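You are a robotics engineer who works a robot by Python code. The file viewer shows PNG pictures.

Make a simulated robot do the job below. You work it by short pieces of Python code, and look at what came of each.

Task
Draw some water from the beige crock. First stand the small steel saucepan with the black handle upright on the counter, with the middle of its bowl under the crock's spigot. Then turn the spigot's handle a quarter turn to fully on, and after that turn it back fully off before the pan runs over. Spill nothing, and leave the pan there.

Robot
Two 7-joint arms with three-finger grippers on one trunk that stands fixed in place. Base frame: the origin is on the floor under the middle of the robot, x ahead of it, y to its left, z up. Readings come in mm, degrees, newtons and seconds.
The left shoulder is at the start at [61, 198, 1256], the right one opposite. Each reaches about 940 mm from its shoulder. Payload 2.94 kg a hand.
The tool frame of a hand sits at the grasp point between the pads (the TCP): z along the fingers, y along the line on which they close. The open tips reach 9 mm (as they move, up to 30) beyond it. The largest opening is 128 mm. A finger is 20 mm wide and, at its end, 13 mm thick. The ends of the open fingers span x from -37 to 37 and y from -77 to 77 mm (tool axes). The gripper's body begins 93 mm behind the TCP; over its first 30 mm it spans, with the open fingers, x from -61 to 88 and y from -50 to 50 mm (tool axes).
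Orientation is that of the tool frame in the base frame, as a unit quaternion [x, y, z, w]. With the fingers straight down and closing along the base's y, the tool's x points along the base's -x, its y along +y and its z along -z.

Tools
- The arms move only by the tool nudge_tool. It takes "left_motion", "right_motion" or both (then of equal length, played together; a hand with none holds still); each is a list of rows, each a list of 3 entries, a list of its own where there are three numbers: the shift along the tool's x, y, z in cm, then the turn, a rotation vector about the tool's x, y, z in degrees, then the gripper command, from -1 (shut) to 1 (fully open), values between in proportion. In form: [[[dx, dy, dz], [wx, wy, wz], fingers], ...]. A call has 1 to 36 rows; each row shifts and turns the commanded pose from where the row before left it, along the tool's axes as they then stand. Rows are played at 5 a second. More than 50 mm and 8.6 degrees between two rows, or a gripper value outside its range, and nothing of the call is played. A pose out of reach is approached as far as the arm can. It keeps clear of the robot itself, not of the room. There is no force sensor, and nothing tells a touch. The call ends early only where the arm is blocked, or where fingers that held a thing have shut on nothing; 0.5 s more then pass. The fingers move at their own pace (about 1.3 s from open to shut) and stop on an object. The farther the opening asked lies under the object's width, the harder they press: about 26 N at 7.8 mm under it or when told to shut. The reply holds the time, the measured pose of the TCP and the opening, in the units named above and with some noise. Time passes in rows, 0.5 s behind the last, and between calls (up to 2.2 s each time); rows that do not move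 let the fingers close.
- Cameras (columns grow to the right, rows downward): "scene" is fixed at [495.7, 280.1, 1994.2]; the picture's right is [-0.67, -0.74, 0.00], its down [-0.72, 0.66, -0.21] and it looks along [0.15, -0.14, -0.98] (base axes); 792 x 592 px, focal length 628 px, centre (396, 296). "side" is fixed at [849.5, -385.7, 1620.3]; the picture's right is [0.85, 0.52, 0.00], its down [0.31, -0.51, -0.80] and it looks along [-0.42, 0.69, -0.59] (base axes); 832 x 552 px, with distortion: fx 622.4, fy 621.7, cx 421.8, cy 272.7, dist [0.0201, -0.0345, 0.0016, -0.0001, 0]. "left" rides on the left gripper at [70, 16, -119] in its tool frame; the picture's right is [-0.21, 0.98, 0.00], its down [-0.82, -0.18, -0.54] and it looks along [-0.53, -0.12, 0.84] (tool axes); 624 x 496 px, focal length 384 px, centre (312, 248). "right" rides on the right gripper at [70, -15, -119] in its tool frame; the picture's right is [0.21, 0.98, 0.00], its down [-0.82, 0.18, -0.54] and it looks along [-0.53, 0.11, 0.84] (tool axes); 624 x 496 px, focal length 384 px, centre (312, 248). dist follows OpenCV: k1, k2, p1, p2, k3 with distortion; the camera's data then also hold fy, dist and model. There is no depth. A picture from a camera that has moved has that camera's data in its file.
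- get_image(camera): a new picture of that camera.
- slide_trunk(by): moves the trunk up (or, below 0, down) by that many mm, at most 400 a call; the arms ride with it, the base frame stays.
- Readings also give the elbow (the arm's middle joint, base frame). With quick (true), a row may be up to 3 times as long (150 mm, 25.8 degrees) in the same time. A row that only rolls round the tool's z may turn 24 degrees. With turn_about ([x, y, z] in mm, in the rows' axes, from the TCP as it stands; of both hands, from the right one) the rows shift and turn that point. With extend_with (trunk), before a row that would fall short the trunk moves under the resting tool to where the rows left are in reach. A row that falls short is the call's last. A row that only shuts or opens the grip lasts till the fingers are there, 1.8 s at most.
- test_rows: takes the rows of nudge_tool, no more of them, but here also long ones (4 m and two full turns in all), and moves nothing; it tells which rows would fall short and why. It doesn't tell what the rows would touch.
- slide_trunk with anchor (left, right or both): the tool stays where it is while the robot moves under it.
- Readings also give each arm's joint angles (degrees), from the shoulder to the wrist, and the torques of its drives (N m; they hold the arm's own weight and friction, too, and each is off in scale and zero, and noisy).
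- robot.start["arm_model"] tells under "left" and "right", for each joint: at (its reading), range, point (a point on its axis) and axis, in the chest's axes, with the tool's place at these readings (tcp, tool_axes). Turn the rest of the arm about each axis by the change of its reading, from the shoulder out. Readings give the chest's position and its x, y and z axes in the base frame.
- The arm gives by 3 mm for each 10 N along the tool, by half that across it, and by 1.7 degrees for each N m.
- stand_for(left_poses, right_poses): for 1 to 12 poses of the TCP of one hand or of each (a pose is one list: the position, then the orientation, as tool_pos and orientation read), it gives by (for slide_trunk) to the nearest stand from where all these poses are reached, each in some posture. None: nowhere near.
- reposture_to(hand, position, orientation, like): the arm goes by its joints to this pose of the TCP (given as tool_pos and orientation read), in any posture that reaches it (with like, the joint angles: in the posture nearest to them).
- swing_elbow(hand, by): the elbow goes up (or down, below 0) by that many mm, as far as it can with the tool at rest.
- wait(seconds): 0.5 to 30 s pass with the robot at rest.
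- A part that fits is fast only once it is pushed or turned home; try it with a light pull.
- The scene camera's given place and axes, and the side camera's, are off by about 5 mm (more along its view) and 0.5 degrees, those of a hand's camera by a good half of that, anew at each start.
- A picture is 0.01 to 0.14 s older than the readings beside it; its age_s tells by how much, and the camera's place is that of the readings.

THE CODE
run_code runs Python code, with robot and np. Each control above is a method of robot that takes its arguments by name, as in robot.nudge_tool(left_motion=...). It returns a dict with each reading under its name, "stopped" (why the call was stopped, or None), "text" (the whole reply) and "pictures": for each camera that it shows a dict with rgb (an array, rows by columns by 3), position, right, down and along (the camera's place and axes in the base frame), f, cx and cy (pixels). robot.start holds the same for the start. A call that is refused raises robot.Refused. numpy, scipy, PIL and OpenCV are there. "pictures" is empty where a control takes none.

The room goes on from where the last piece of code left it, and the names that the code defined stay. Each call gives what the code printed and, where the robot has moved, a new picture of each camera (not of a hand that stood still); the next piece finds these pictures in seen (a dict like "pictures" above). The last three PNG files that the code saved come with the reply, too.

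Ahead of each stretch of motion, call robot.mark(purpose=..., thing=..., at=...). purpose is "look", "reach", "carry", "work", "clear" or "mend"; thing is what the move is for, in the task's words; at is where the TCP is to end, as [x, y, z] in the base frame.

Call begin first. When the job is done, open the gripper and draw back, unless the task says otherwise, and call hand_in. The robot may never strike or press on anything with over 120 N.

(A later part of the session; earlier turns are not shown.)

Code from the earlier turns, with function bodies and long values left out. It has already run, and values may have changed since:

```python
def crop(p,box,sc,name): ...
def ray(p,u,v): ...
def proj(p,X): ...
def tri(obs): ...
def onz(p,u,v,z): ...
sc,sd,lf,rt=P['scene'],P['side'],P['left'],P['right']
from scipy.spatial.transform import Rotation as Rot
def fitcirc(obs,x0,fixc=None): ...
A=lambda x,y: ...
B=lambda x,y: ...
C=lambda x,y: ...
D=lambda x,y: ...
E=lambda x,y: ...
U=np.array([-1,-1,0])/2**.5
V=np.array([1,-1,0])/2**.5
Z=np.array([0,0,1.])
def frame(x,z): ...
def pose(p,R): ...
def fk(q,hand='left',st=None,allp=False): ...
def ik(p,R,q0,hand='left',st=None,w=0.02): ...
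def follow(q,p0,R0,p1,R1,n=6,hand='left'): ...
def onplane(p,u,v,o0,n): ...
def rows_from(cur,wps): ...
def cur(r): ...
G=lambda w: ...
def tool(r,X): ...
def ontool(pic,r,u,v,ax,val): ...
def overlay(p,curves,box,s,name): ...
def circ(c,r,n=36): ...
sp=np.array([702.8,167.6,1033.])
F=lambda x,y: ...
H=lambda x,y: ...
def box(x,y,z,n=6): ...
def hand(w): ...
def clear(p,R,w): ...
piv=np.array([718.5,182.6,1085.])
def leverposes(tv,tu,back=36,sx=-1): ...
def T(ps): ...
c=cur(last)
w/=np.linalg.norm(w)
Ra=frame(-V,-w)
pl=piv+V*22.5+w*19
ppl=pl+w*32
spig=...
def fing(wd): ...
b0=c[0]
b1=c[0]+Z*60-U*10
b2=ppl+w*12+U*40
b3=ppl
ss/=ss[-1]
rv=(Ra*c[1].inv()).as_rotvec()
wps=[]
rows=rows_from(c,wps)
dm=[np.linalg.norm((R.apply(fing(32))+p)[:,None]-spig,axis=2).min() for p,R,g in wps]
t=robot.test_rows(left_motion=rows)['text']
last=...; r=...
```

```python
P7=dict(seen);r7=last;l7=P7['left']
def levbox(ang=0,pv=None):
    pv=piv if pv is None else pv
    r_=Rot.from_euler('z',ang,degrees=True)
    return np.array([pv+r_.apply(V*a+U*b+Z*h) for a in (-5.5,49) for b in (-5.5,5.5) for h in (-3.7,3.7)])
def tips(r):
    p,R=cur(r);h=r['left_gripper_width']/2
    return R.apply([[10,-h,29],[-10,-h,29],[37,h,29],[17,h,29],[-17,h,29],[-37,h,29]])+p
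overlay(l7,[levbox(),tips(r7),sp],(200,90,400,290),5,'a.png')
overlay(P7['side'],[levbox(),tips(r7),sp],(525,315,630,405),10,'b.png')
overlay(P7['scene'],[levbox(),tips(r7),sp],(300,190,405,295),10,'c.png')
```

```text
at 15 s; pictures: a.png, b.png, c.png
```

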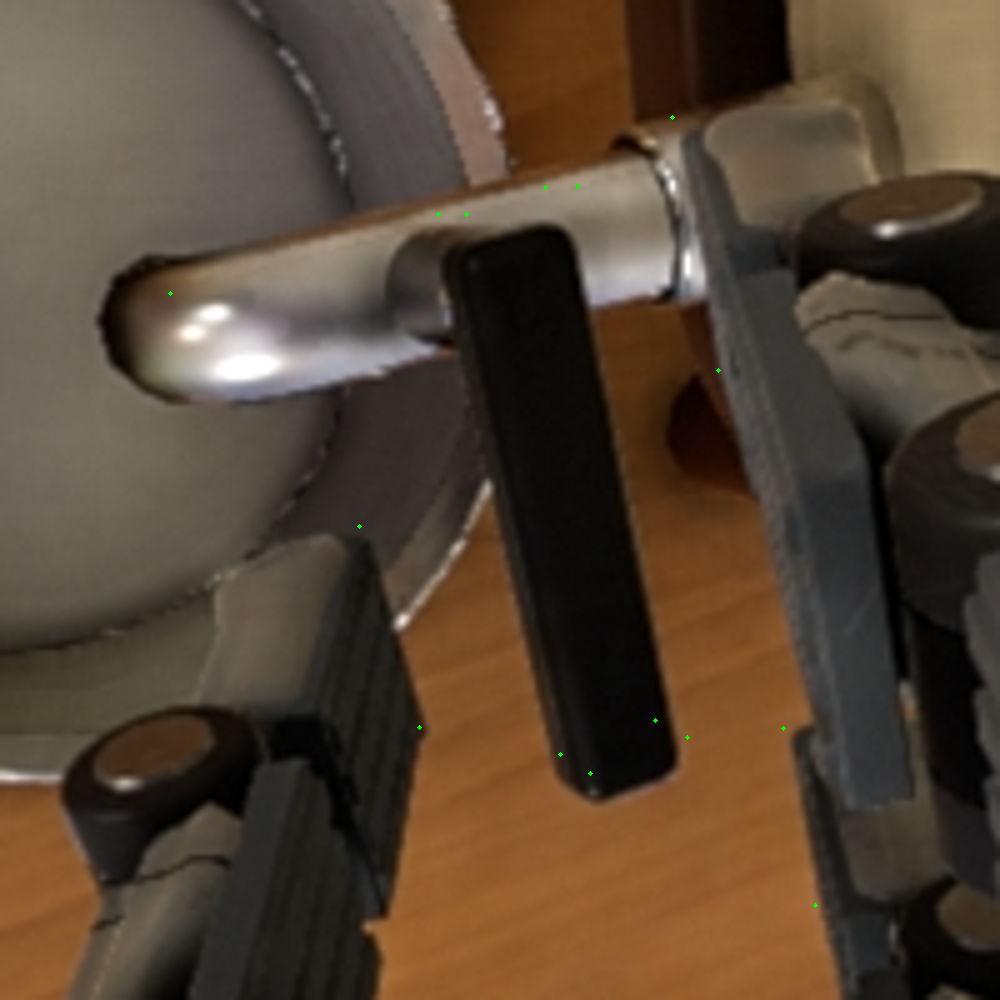

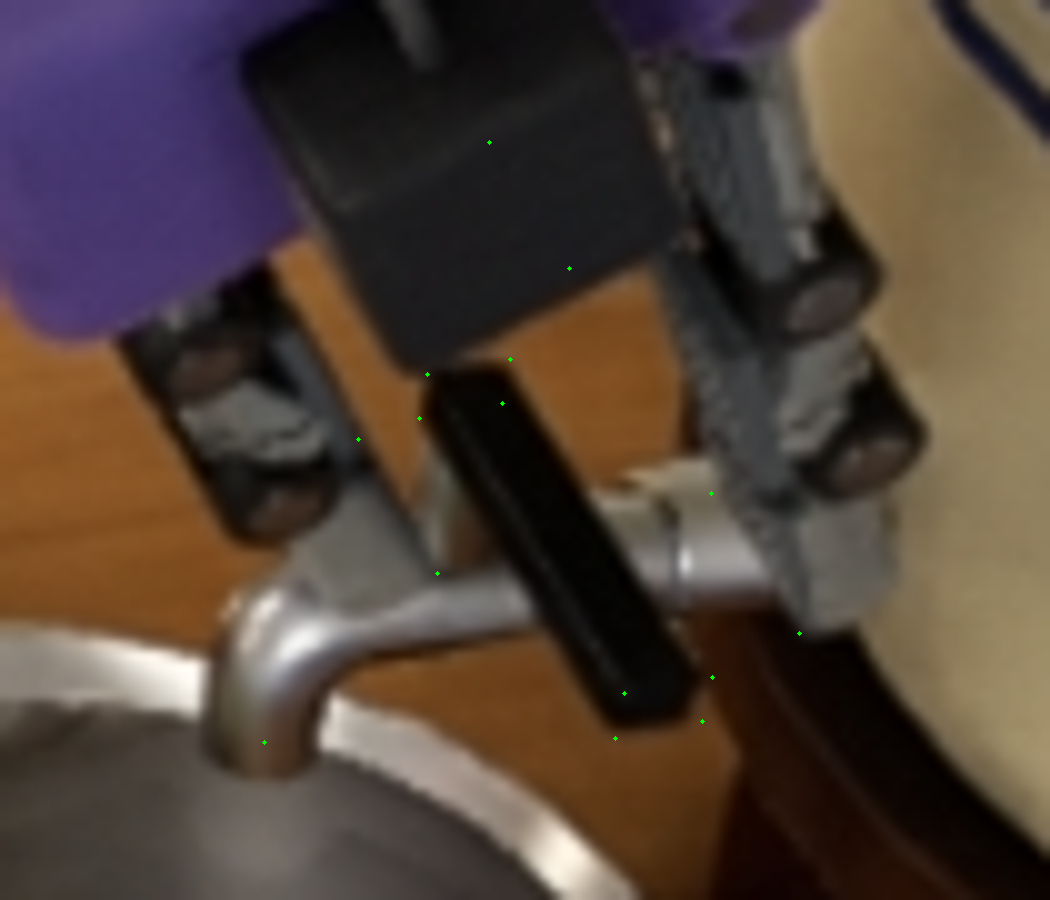

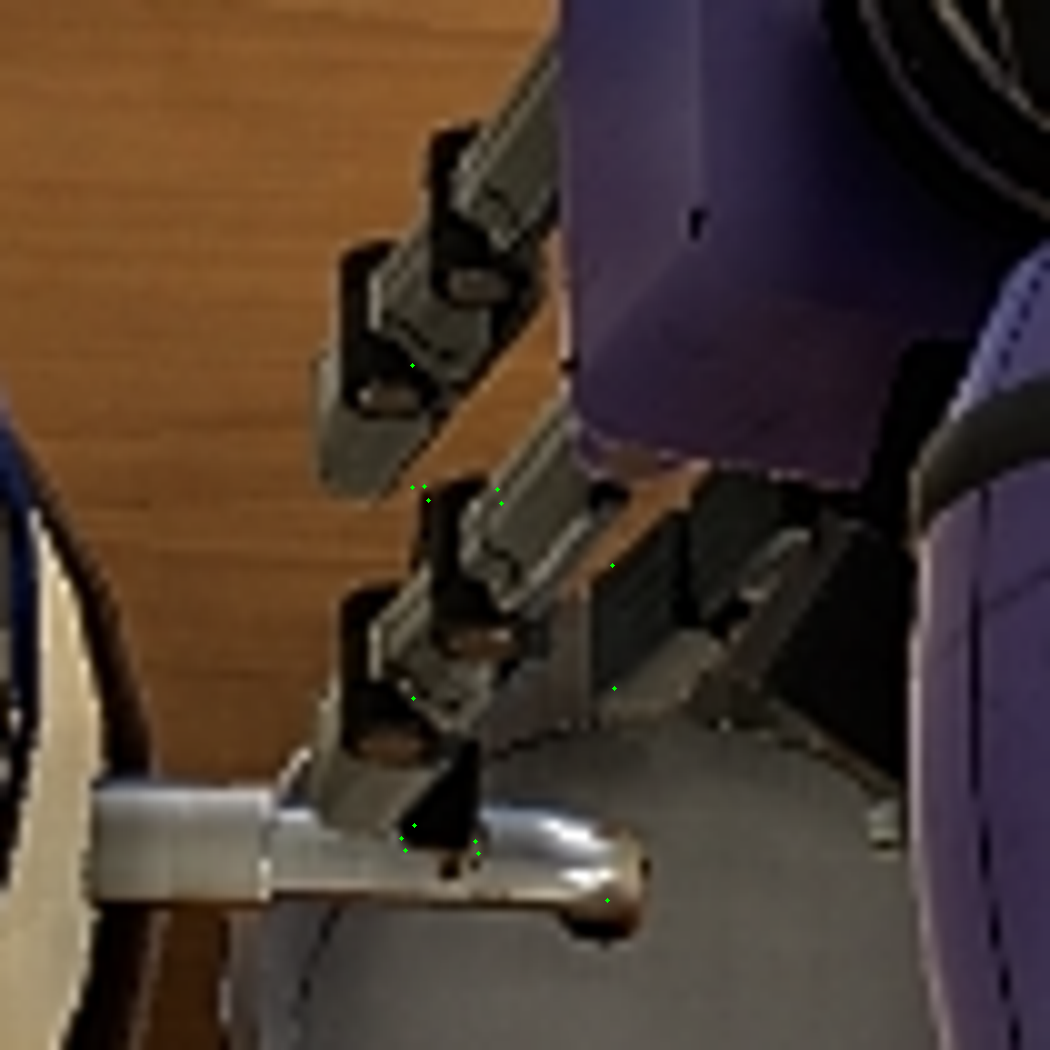

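```python
K=lambda x,y:(l7,200+x/5-.5,90+y/5-.5)
def cor(o,d): return (o[0],o[1]-d[0],o[2]-d[1])
os_,od_,ol_=(-2.3,1.8),(.6,.4),(1.8,2)
bt,e1=tri([cor(F(442,140),od_),cor(H(526,533),os_),cor(K(520,236),ol_)])
tp,e2=tri([cor(F(672,520),od_),cor(H(550,106),os_),cor(K(637,785),ol_)])
print(bt,e1,tp,e2,np.degrees(np.arctan2(*(tp-bt)[1::-1])),np.linalg.norm(tp-bt))
s2,e=tri([cor((sc,360,279.5),os_),cor((sd,550.3,389),od_),cor(K(158,318),ol_)]);print(s2,e,s2@V)
s3,e=tri([cor(F(680,360),od_),cor(H(325,532),os_),cor(K(640,225),ol_)]);print(s3,e,s3@V)
print(bt@V,bt@U,piv@V,piv@U)
print([P7[k]['age_s'] for k in P7])
g=robot.get_image(camera='left');print(g['text'],g['pictures']['left']['position'],l7['position'])
```

```text
[ 713.7  183.2 1091.8] [array([-0.6, -0.1]), array([-0.5, -0.2]), array([-0.2,  0.3])] [ 751.9  145.1 1091.6] [array([-0., -0.]), array([-0.2,  0.5]), array([0.1, 1.7])] -45.01934545672087 53.964710083274
[ 701.7  164.1 1036.1] [array([-0.1,  0.5]), array([-0.3, -0.2]), array([0.8, 1.7])] 380.0874967462895
[ 738.   198.8 1059.3] [array([-1.1,  0.2]), array([-0.1,  0.4]), array([2.6, 1.2])] 381.2611975130176
375.128712354498 -634.2629759826956 378.93852403787076 -637.1739205271979
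[0.035, 0.023, 0.05, 0.045]
taken [ 657.1  149.5 1255.2] [ 657.1  149.5 1255.2]
at 15 s; pictures: none, as the robot has not moved
```

```python
piv=np.array([717.6,179.9,1087.6])
pl=piv+V*22+w*19
c=cur(last)
wps=[(c[0]+(pl-c[0])*s,Ra,G(g)) for s,g in zip((.25,.6,.9,1),(32,32,22,22))]
r=robot.nudge_tool(left_motion=rows_from(c,wps));print(r['text']);last=r;print(pl)
```

```text
t: 16.5
left_tool_pos: [731.6, 157.7, 1105.0]
left_orientation: [0.351, 0.905, 0.24, 0.001]
left_gripper_width: 21.5
left_joint angles: [90.0, 27.6, -63.6, 46.2, 53.0, -97.8, -9.0]
left_joint torques: [31.6, 8.74, 6.32, 2.12, -0.89, -0.26, 0.07]
left_elbow: [399.8, 220.1, 1314.1]
right_tool_pos: [411.8, -42.2, 1500.4]
right_orientation: [0.001, 1.0, 0.0, 0.001]
right_gripper_width: 128.0
right_joint angles: [130.0, 54.7, -65.9, 86.8, -53.7, 115.2, -107.3]
right_joint torques: [20.28, 3.64, 9.08, -4.75, -0.03, -0.04, -0.05]
right_elbow: [298.4, -317.3, 1578.9]
left joints allow a turn about the tool's z of: [110.0, -190.0]
trunk travel left (down, up): [-538.0, 10.0]
chest position: [-7.8, -1.1, 1334.6]
chest axes: [[0.9869, 0.0, -0.1616], [0.0, 1.0, 0.0], [0.1616, 0.0, 0.9869]]
[ 729.9  156.  1104.4]
at 17 s; pictures: scene, left, side
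```

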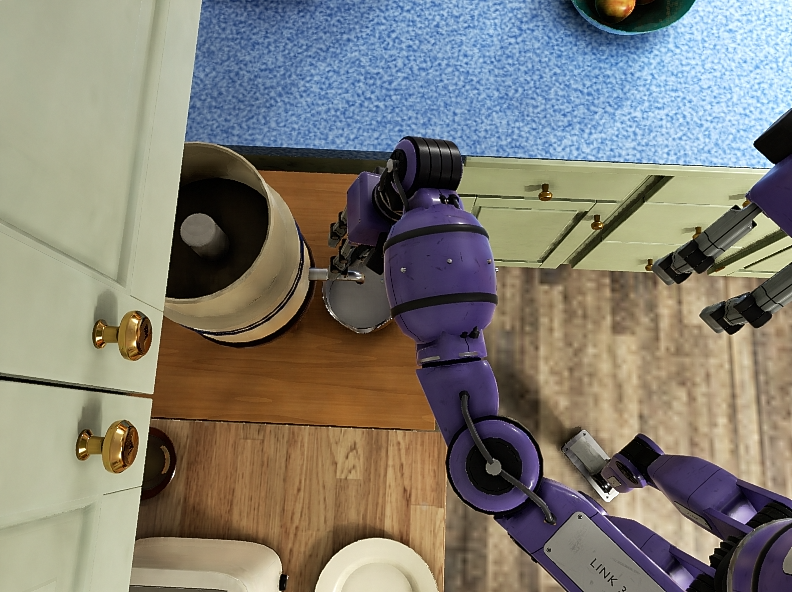

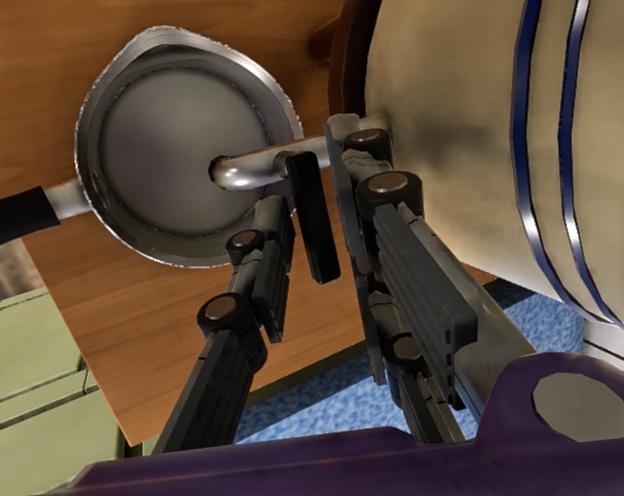

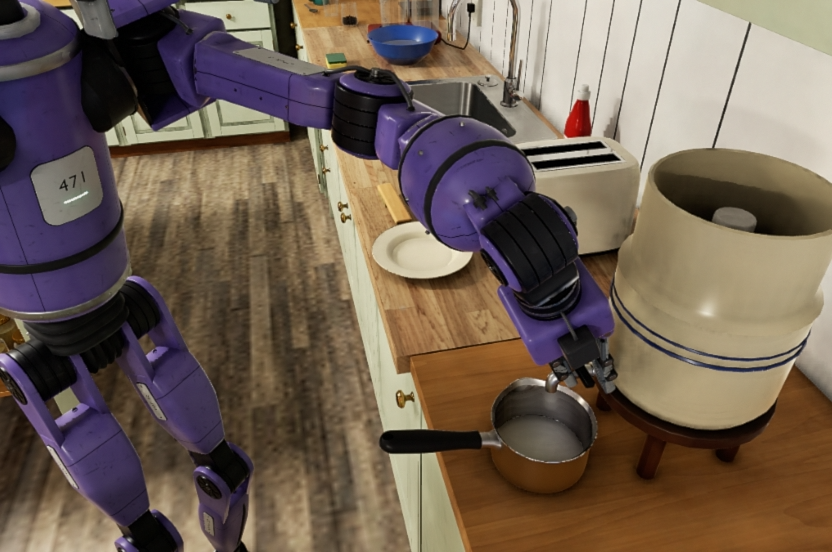

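```python
P8=dict(seen);r8=last;l8=P8['left']
overlay(l8,[levbox(),tips(r8)],(200,100,400,300),5,'a.png')
overlay(P8['side'],[levbox(),tips(r8)],(525,315,630,405),10,'b.png')
overlay(P8['scene'],[levbox(),tips(r8)],(300,190,405,295),10,'c.png')
print(tool(r8,piv),tool(r8,piv+V*49))
```

```text
[21.8 -2.3 22.6] [-26.4  -2.4  13.5]
at 17 s; pictures: a.png, b.png, c.png
```

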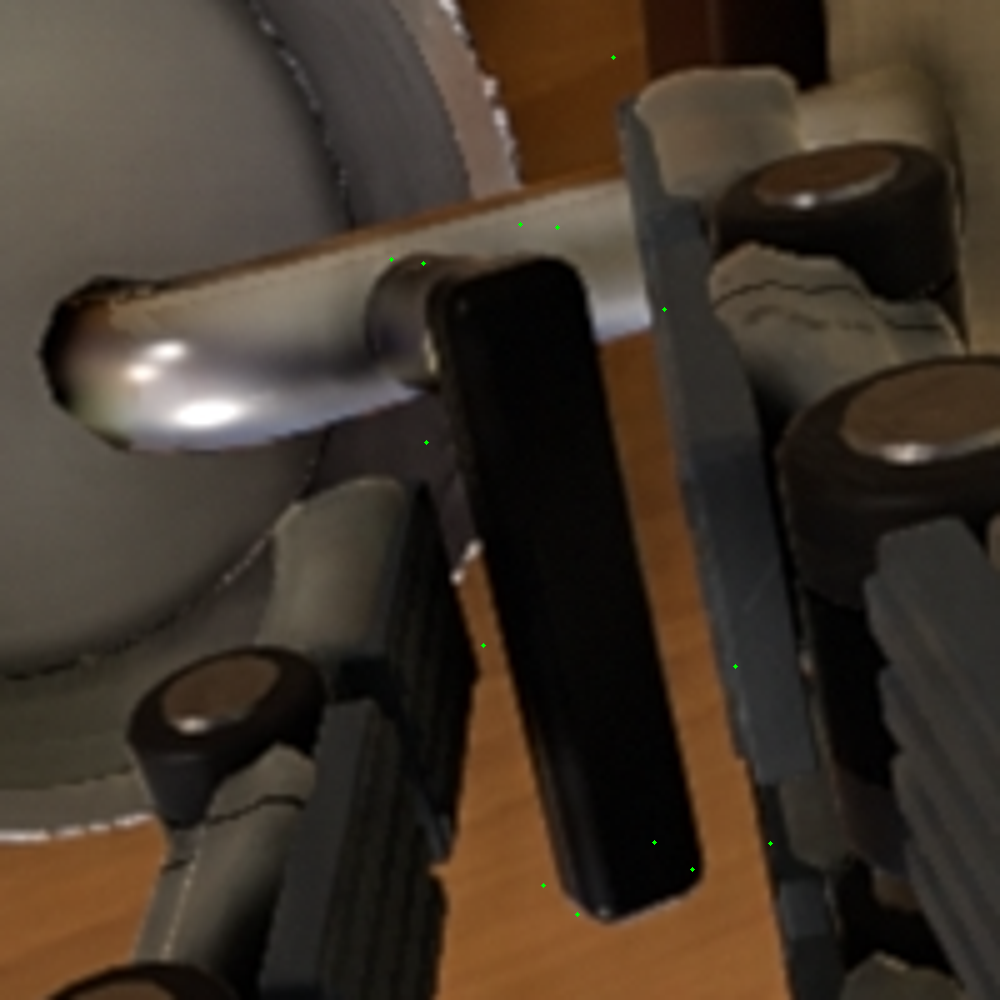

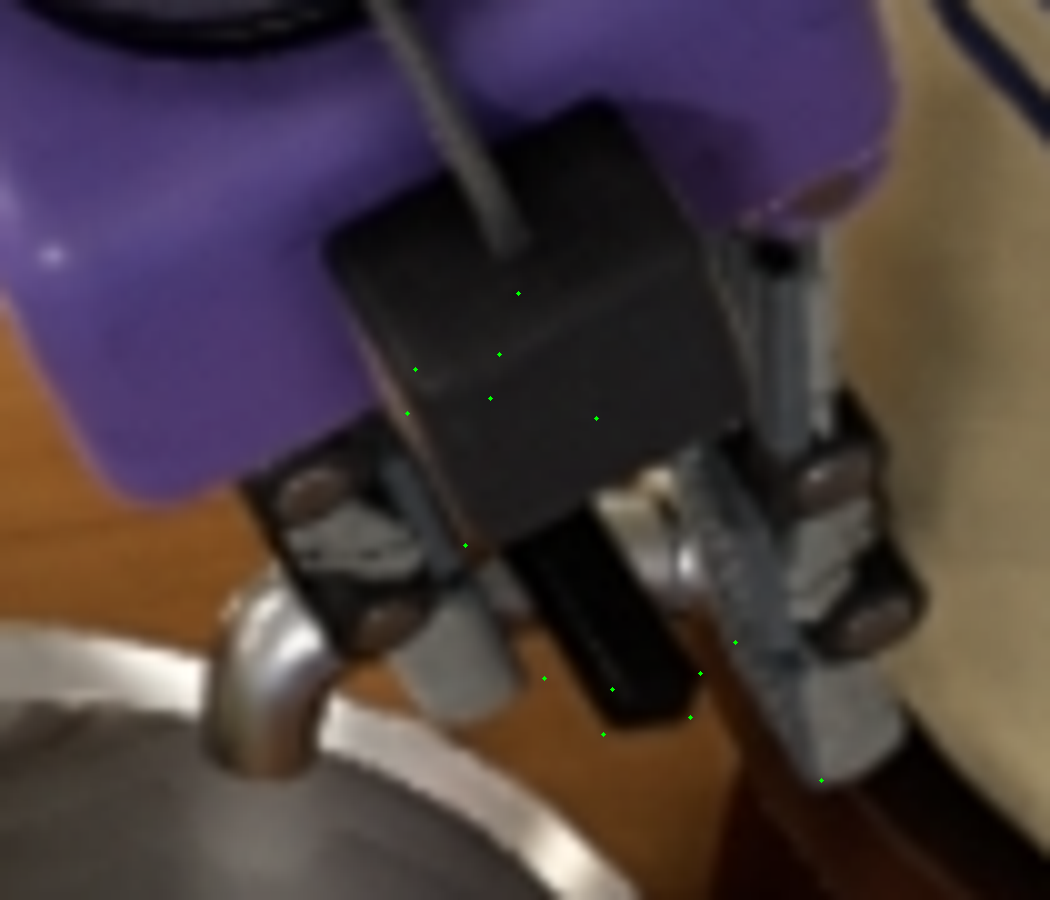

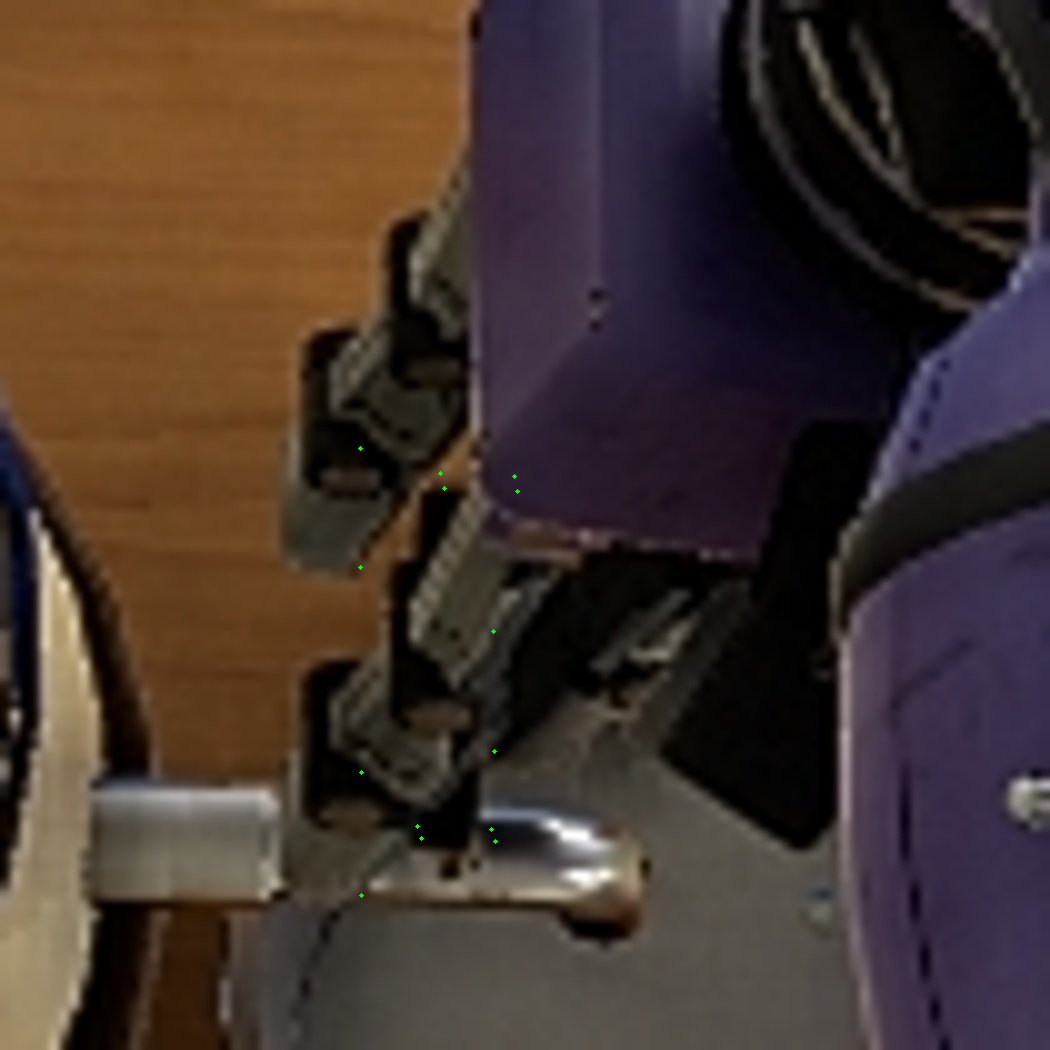

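```python
r=robot.nudge_tool(left_motion=[[[0,0,0],[0,0,0],-1]]);print(r['text']);last=r
g=r['pictures'] or {k:robot.get_image(camera=k)['pictures'][k] for k in ('left','side')}
crop(g['left'],(200,100,400,300),5,'a.png');crop(g['side'],(525,315,630,405),10,'b.png')
```

```text
t: 17.3
left_tool_pos: [731.3, 157.6, 1104.6]
left_orientation: [0.352, 0.905, 0.24, 0.0]
left_gripper_width: 15.2
left_joint angles: [90.0, 27.6, -63.6, 46.1, 53.0, -97.8, -9.1]
left_joint torques: [32.89, 8.66, 6.27, 1.47, -1.2, -0.13, 0.08]
left_elbow: [399.8, 220.1, 1314.1]
right_tool_pos: [411.8, -42.1, 1500.4]
right_orientation: [0.001, 1.0, 0.0, 0.001]
right_gripper_width: 128.0
right_joint angles: [130.0, 54.7, -65.8, 86.8, -53.7, 115.2, -107.3]
right_joint torques: [21.33, 4.26, 8.31, -5.38, -0.2, -0.07, -0.03]
right_elbow: [298.4, -317.3, 1578.9]
left joints allow a turn about the tool's z of: [110.0, -190.0]
trunk travel left (down, up): [-538.0, 10.0]
chest position: [-7.8, -1.0, 1334.6]
chest axes: [[0.9868, 0.0, -0.1618], [0.0, 1.0, 0.0], [0.1618, 0.0, 0.9868]]
at 17 s; pictures: scene, left, side, a.png, b.png
```

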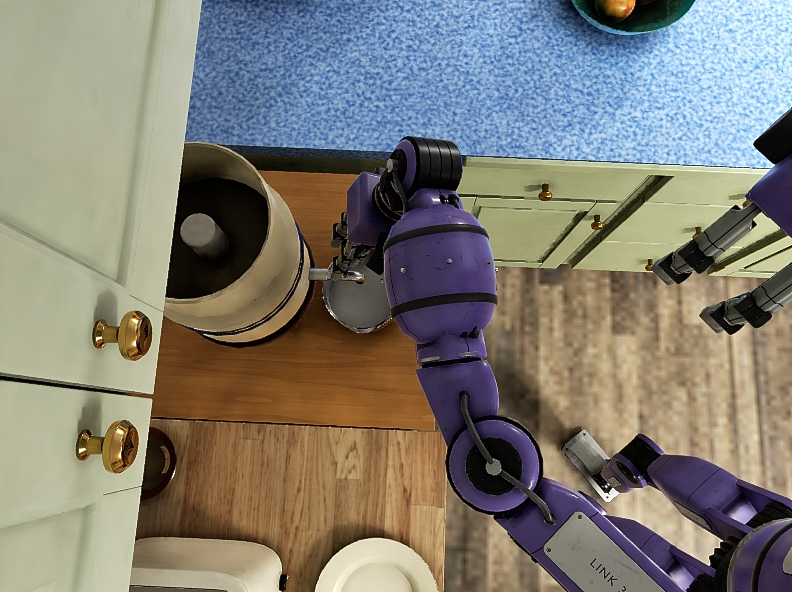

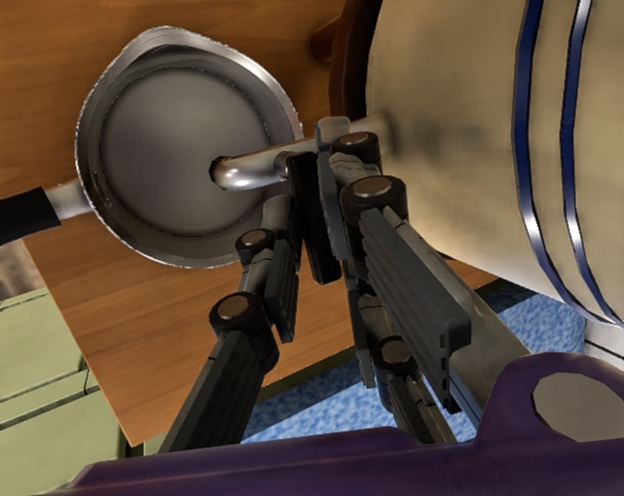

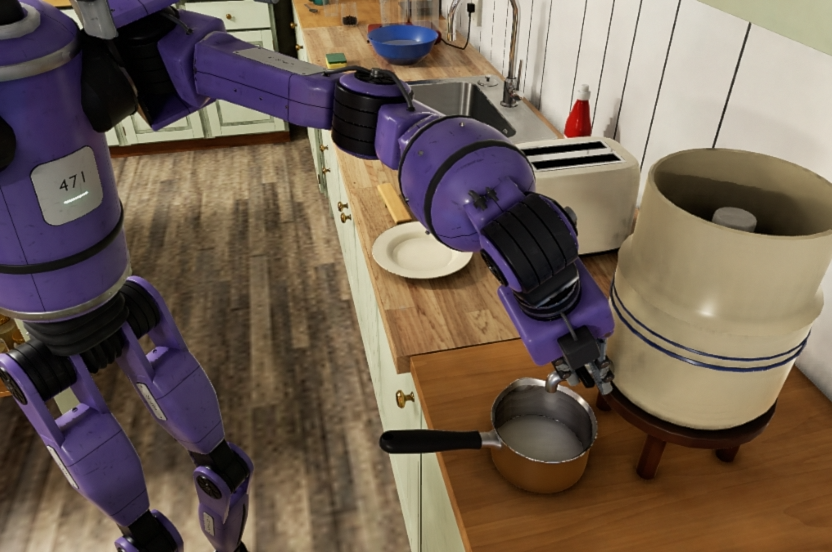

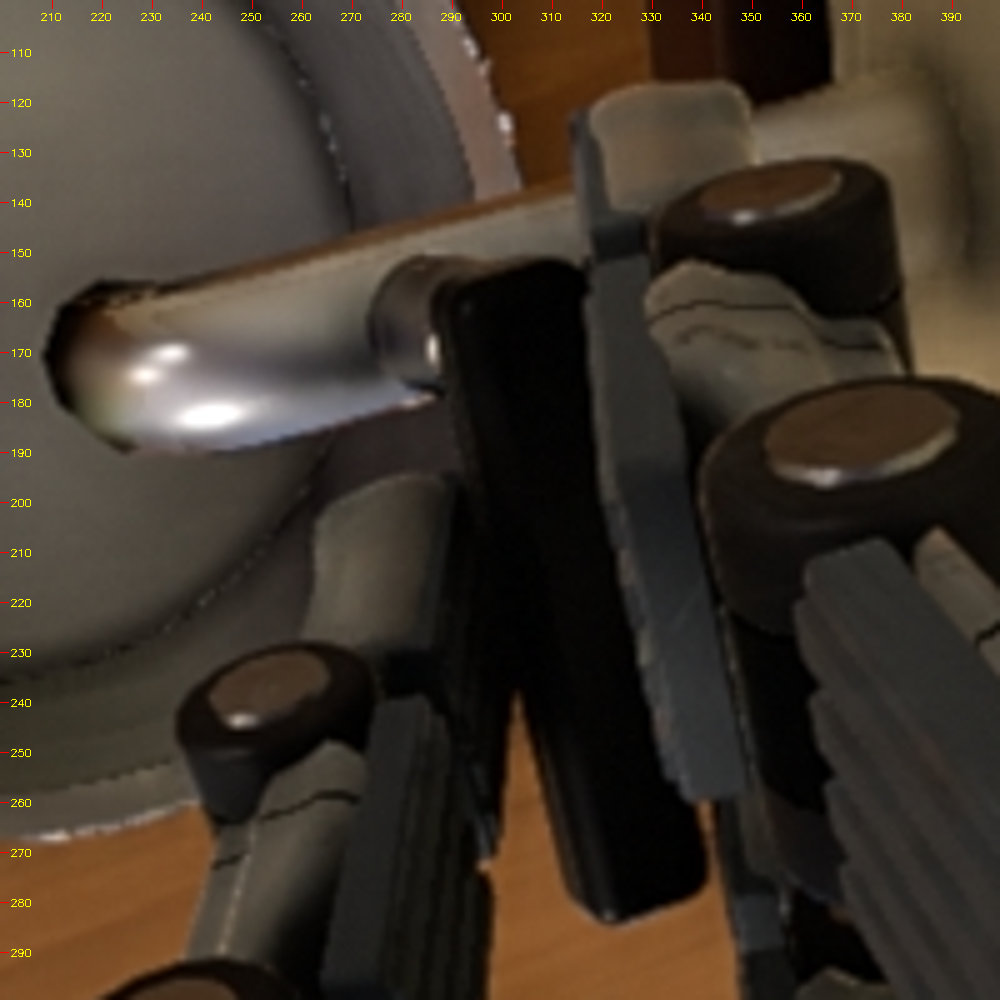

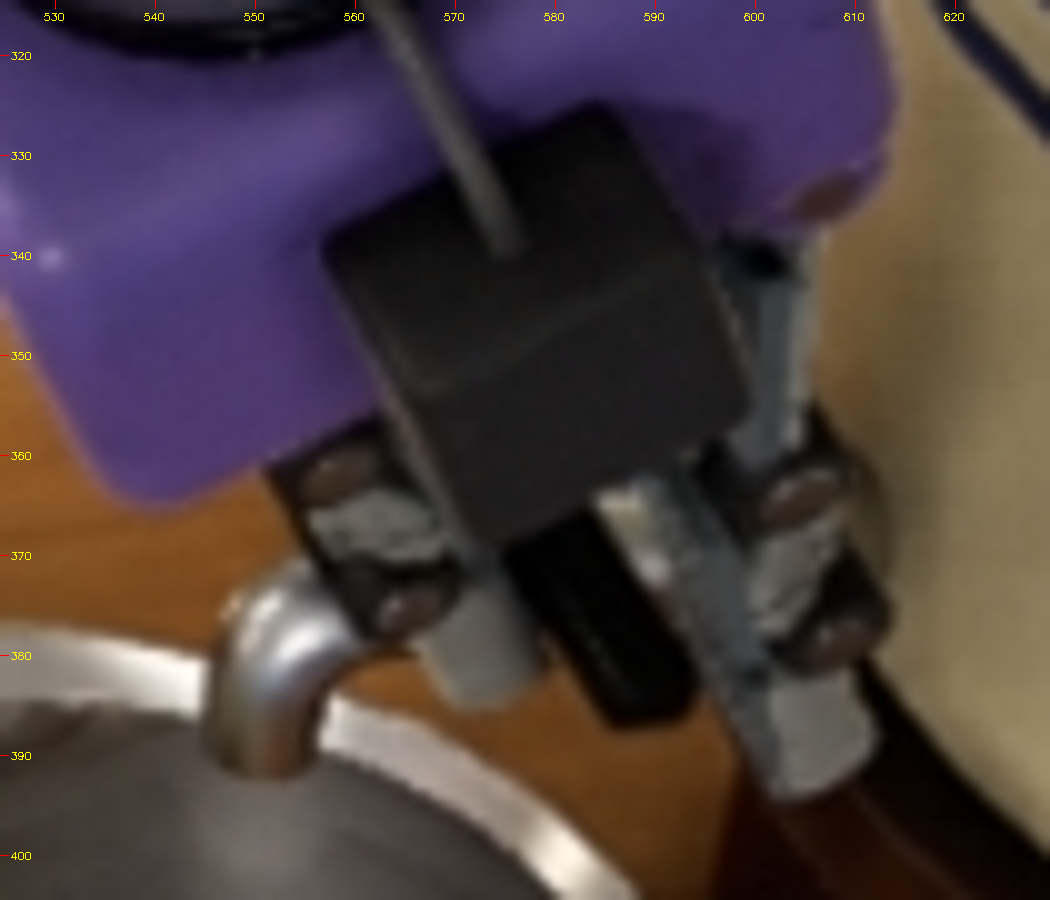

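```python
P9=dict(seen);r9=last
ax=Ra.inv().apply(Z);TA=[22.3,0.0,23.0]
def turn(steps): return [[[0,0,0],(ax*a).tolist(),-1] for a in steps]
def yaw(r): return np.degrees((cur(r)[1]*Ra.inv()).as_rotvec())
print(robot.test_rows(left_motion=turn([-8.4]*11+[8.5]*11),turn_about=TA)['text'])
robot.mark(purpose="work",thing="the spigot's handle",at=(piv+Rot.from_euler('z',-90,degrees=True).apply(pl-piv)).round().tolist())
r=robot.nudge_tool(left_motion=turn([-2,-3]),turn_about=TA);print(r['text'],yaw(r));last=r
g=r['pictures'] or {k:robot.get_image(camera=k)['pictures'][k] for k in ('left','side')}
crop(g['left'],(200,100,400,300),5,'a.png');crop(g['side'],(525,315,630,405),10,'b.png')
```

```text
every row is in reach
t: 18.1
left_tool_pos: [729.3, 155.8, 1103.9]
left_orientation: [0.388, 0.89, 0.239, 0.009]
left_gripper_width: 14.8
left_joint angles: [88.9, 29.8, -63.5, 51.2, 53.1, -97.4, -11.1]
left_joint torques: [32.99, 9.05, 7.65, 2.59, -0.89, -0.66, -0.04]
left_elbow: [394.0, 239.9, 1309.8]
right_tool_pos: [412.3, -41.9, 1500.5]
right_orientation: [0.001, 1.0, 0.0, 0.001]
right_gripper_width: 128.0
right_joint angles: [130.0, 54.7, -65.8, 86.8, -53.7, 115.2, -107.3]
right_joint torques: [20.32, 4.58, 8.76, -5.49, -0.09, 0.04, -0.13]
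right_elbow: [300.0, -319.9, 1579.1]
left joints allow a turn about the tool's z of: [80.0, -210.0]
trunk travel left (down, up): [-538.0, 10.0]
chest position: [-6.8, -0.6, 1333.6]
chest axes: [[0.9868, -0.0001, -0.1622], [0.0, 1.0, -0.0002], [0.1622, 0.0002, 0.9868]] [-0.2  0.3 -4.6]
at 18 s; pictures: scene, left, side, a.png, b.png
```

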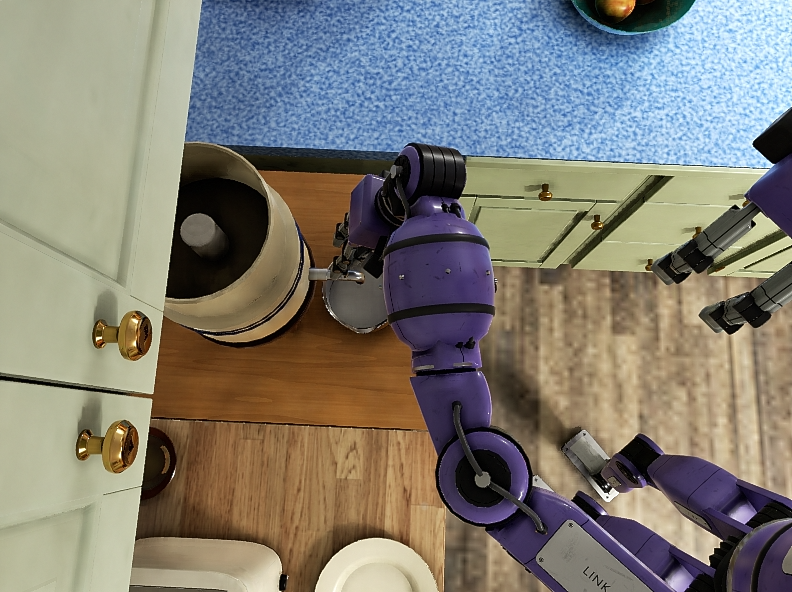

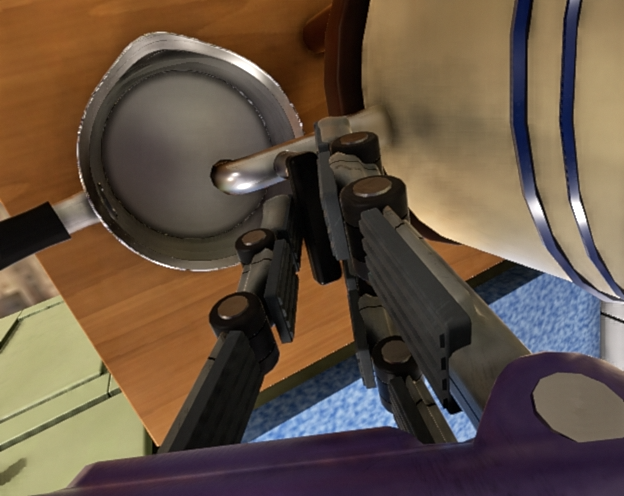

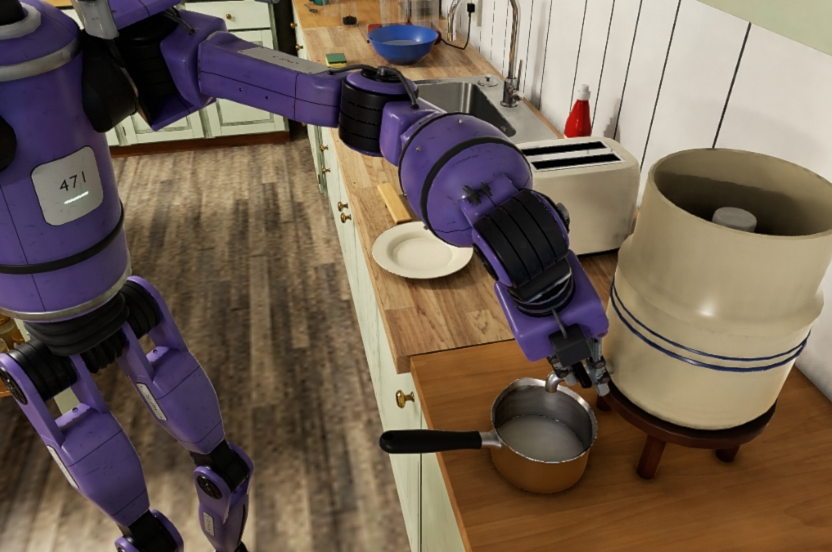

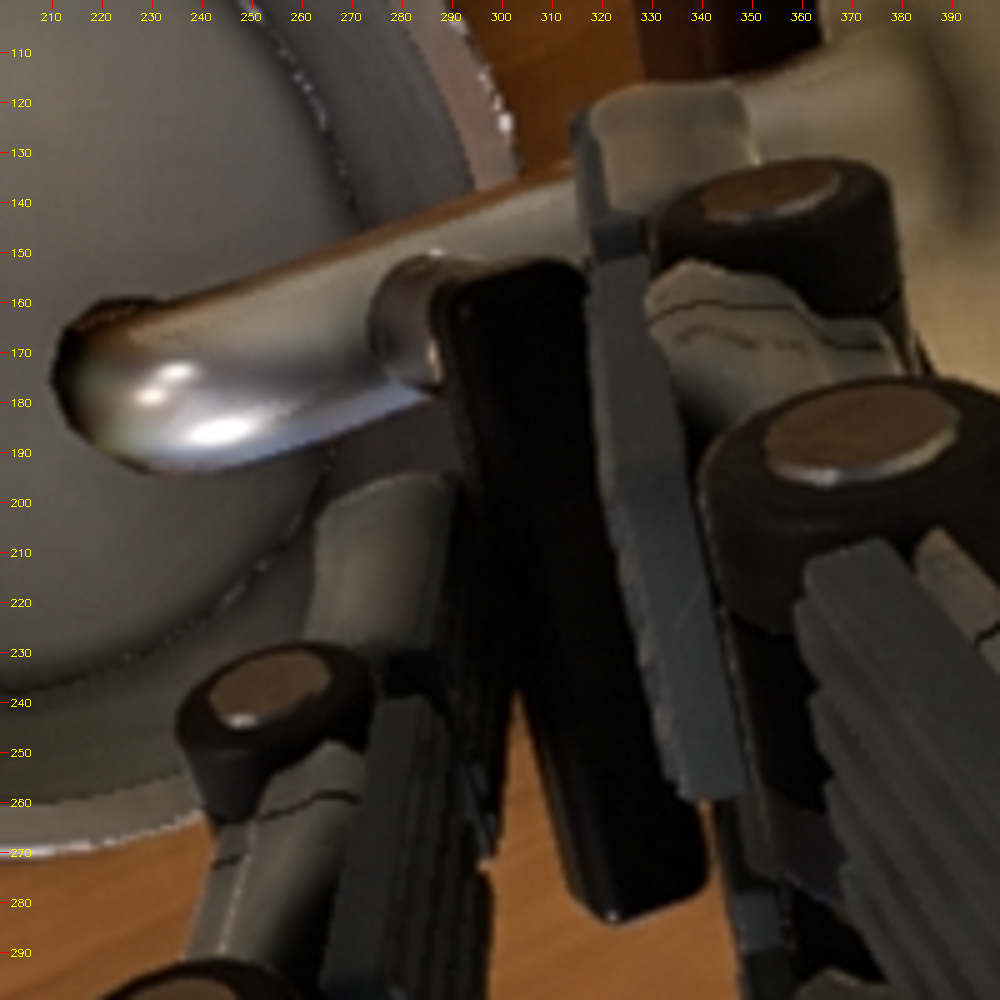

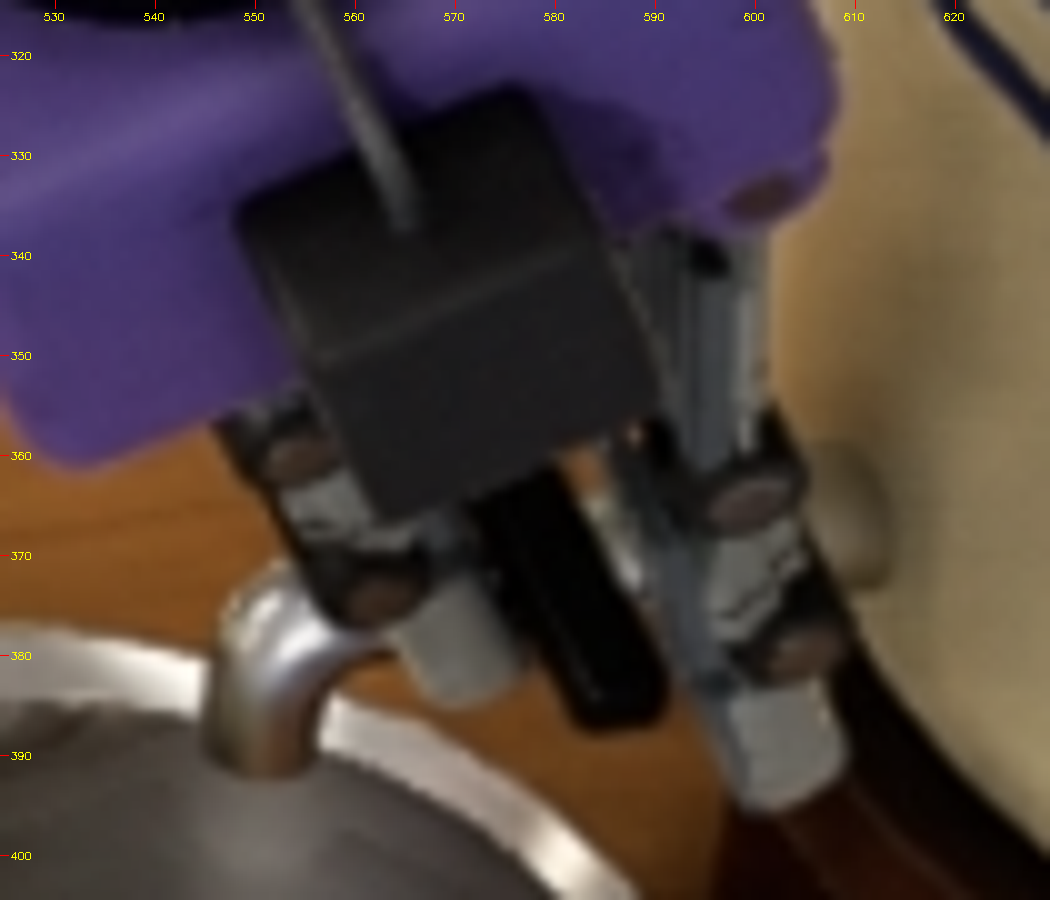

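```python
r=robot.nudge_tool(left_motion=turn([-5.4]+[-8.4]*9+[-5]),turn_about=TA);print(r['text'],yaw(r));last=r
g=r['pictures'] or {k:robot.get_image(camera=k)['pictures'][k] for k in ('left','side')}
crop(g['left'],(200,100,400,300),5,'a.png');crop(g['side'],(475,325,625,505),6,'b.png')
```

```text
t: 20.6
left_tool_pos: [694.1, 169.1, 1104.6]
left_orientation: [0.889, 0.387, 0.17, 0.176]
left_gripper_width: 14.8
left_joint angles: [75.4, 57.6, -58.5, 86.1, 72.9, -66.0, -87.9]
left_joint torques: [26.92, 10.83, 11.26, 2.04, 0.22, -0.01, -0.28]
left_elbow: [317.7, 419.2, 1305.1]
right_tool_pos: [411.8, -43.6, 1499.4]
right_orientation: [0.001, 1.0, 0.0, 0.001]
right_gripper_width: 128.0
right_joint angles: [129.9, 54.7, -65.9, 86.7, -53.8, 115.2, -107.4]
right_joint torques: [20.85, 2.97, 8.75, -5.47, -0.13, 0.02, -0.06]
right_elbow: [300.0, -319.9, 1579.1]
left joints allow a turn about the tool's z of: [80.0, -340.0]
trunk travel left (down, up): [-538.0, 10.0]
chest position: [-6.9, -0.6, 1334.6]
chest axes: [[0.987, 0.0, -0.1606], [0.0, 1.0, 0.0002], [0.1606, -0.0002, 0.987]] [ -0.1  -0.4 -90.5]
at 21 s; pictures: scene, left, side, a.png, b.png
```

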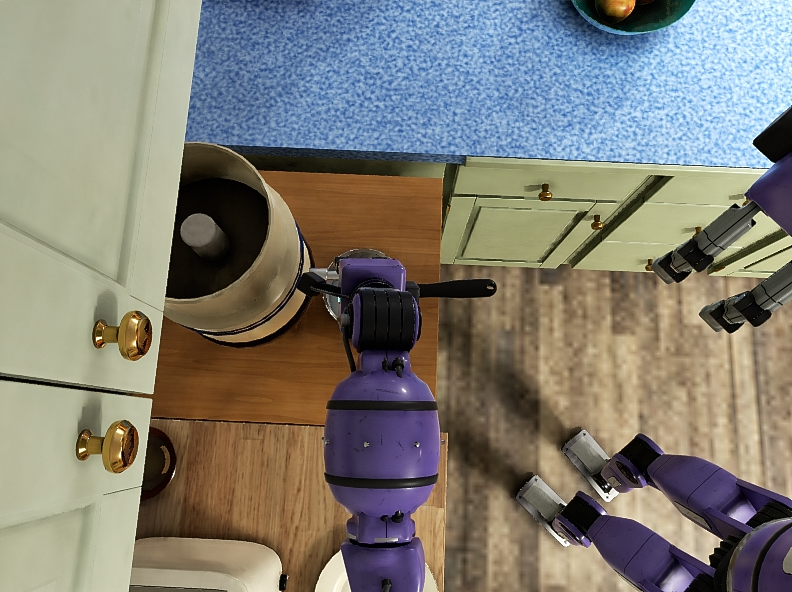

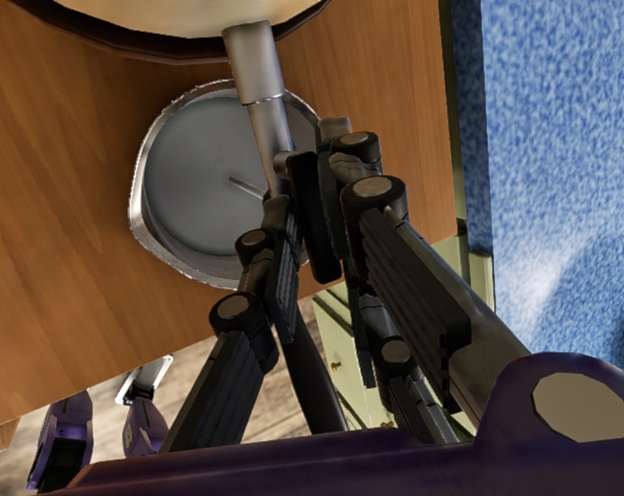

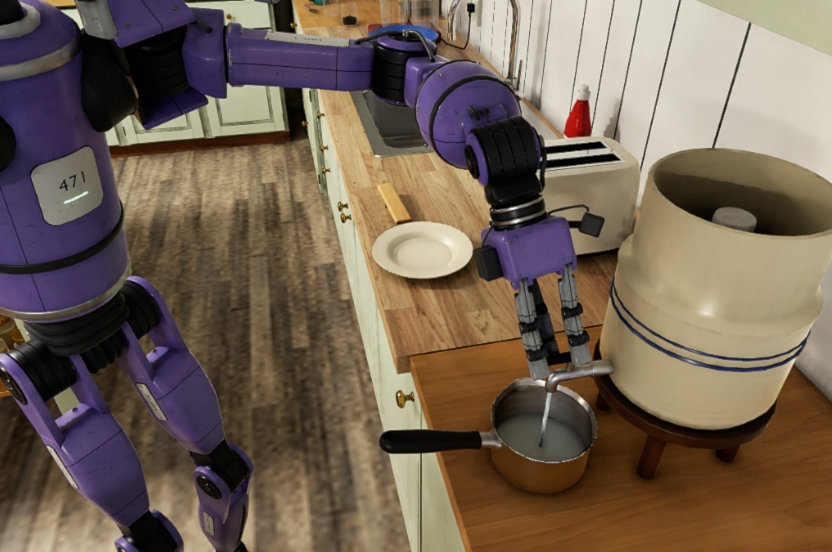

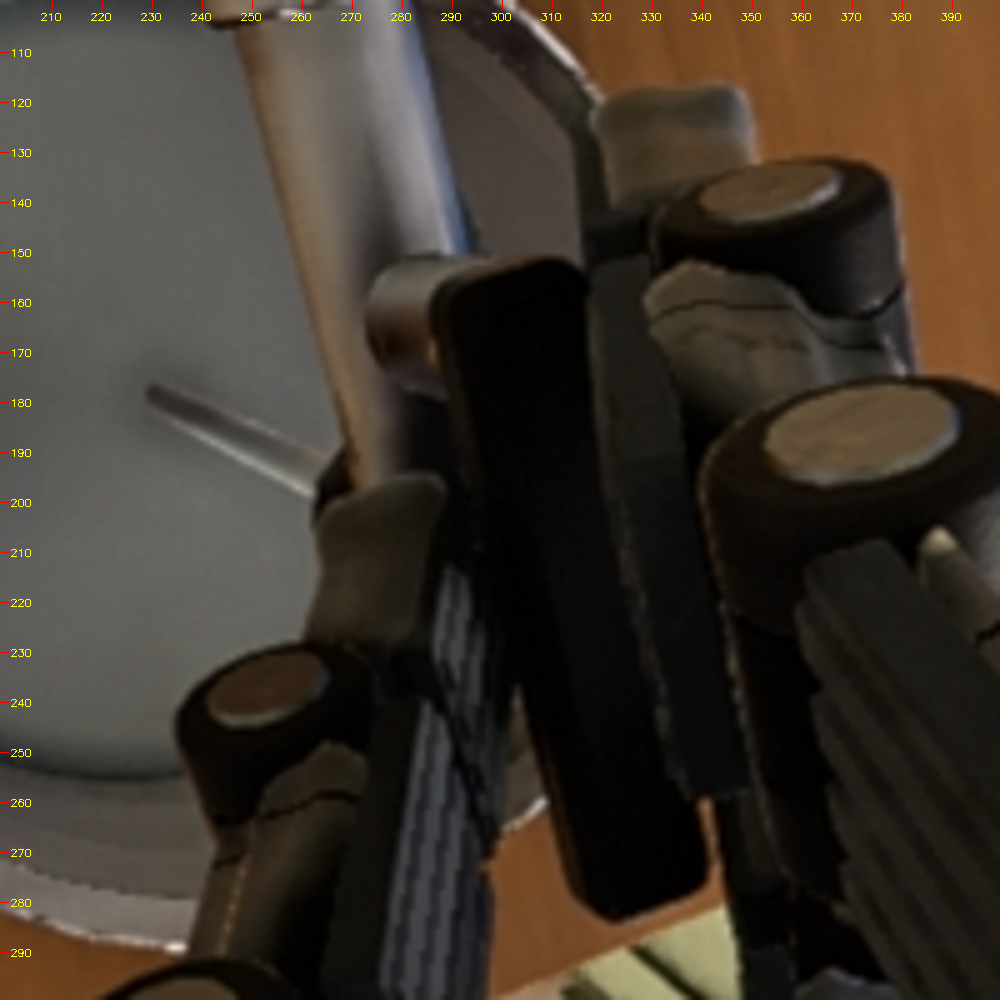

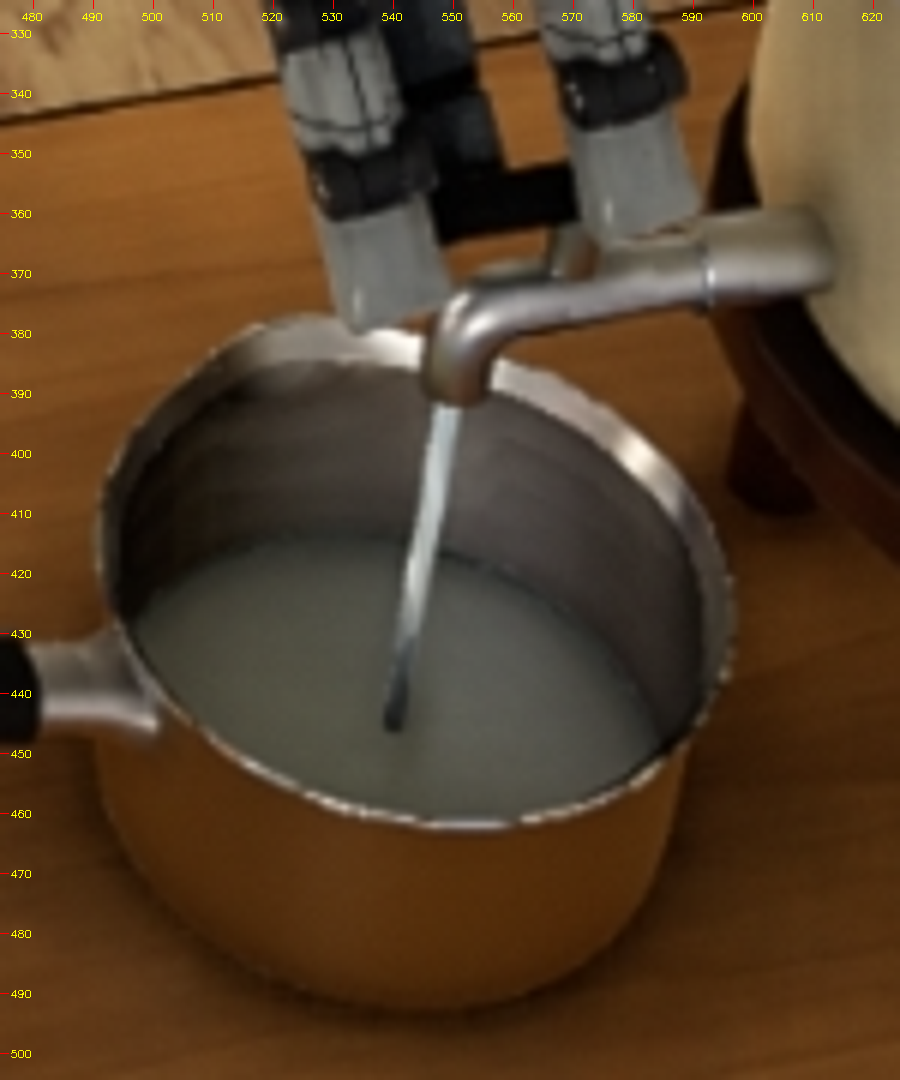

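```python
P10=dict(seen)
lv=onplane(P10['side'],540.3,445,sp,V)[2];print('level',lv)
if lv<916:
    r=robot.wait(seconds=2.0);print(r['t'],yaw(r))
robot.mark(purpose="work",thing="the spigot's handle",at=pl.round().tolist())
r=robot.nudge_tool(left_motion=turn([5.4]+[8.4]*9+[7.4,3.8]),turn_about=TA);print(r['text'],yaw(r));last=r
g=r['pictures'] or {k:robot.get_image(camera=k)['pictures'][k] for k in ('left','side')}
crop(g['left'],(200,100,400,300),5,'a.png');crop(g['side'],(475,325,625,505),6,'b.png');crop(g['side'],(525,315,630,405),10,'c.png')
```

```text
level 922.4462446327489
t: 24.0
left_tool_pos: [730.0, 157.6, 1105.8]
left_orientation: [0.35, 0.906, 0.24, -0.004]
left_gripper_width: 15.0
left_joint angles: [89.7, 26.9, -62.3, 45.2, 51.8, -98.4, -9.6]
left_joint torques: [35.69, 10.53, 7.18, 1.59, -1.38, -0.64, 0.69]
left_elbow: [401.8, 218.7, 1310.9]
right_tool_pos: [413.0, -43.0, 1500.6]
right_orientation: [0.001, 1.0, 0.0, 0.001]
right_gripper_width: 128.0
right_joint angles: [129.9, 54.7, -65.8, 86.7, -53.8, 115.2, -107.4]
right_joint torques: [21.83, 3.65, 8.78, -5.68, -0.21, -0.18, -0.03]
right_elbow: [300.0, -319.9, 1579.1]
left joints allow a turn about the tool's z of: [110.0, -190.0]
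trunk travel left (down, up): [-538.0, 10.0]
chest position: [-7.4, -0.3, 1334.7]
chest axes: [[0.9871, 0.0, -0.16], [0.0, 1.0, 0.0], [0.16, 0.0, 0.9871]] [-0.1  0.5  0.4]
at 24 s; pictures: scene, left, side, a.png, b.png, c.png
```

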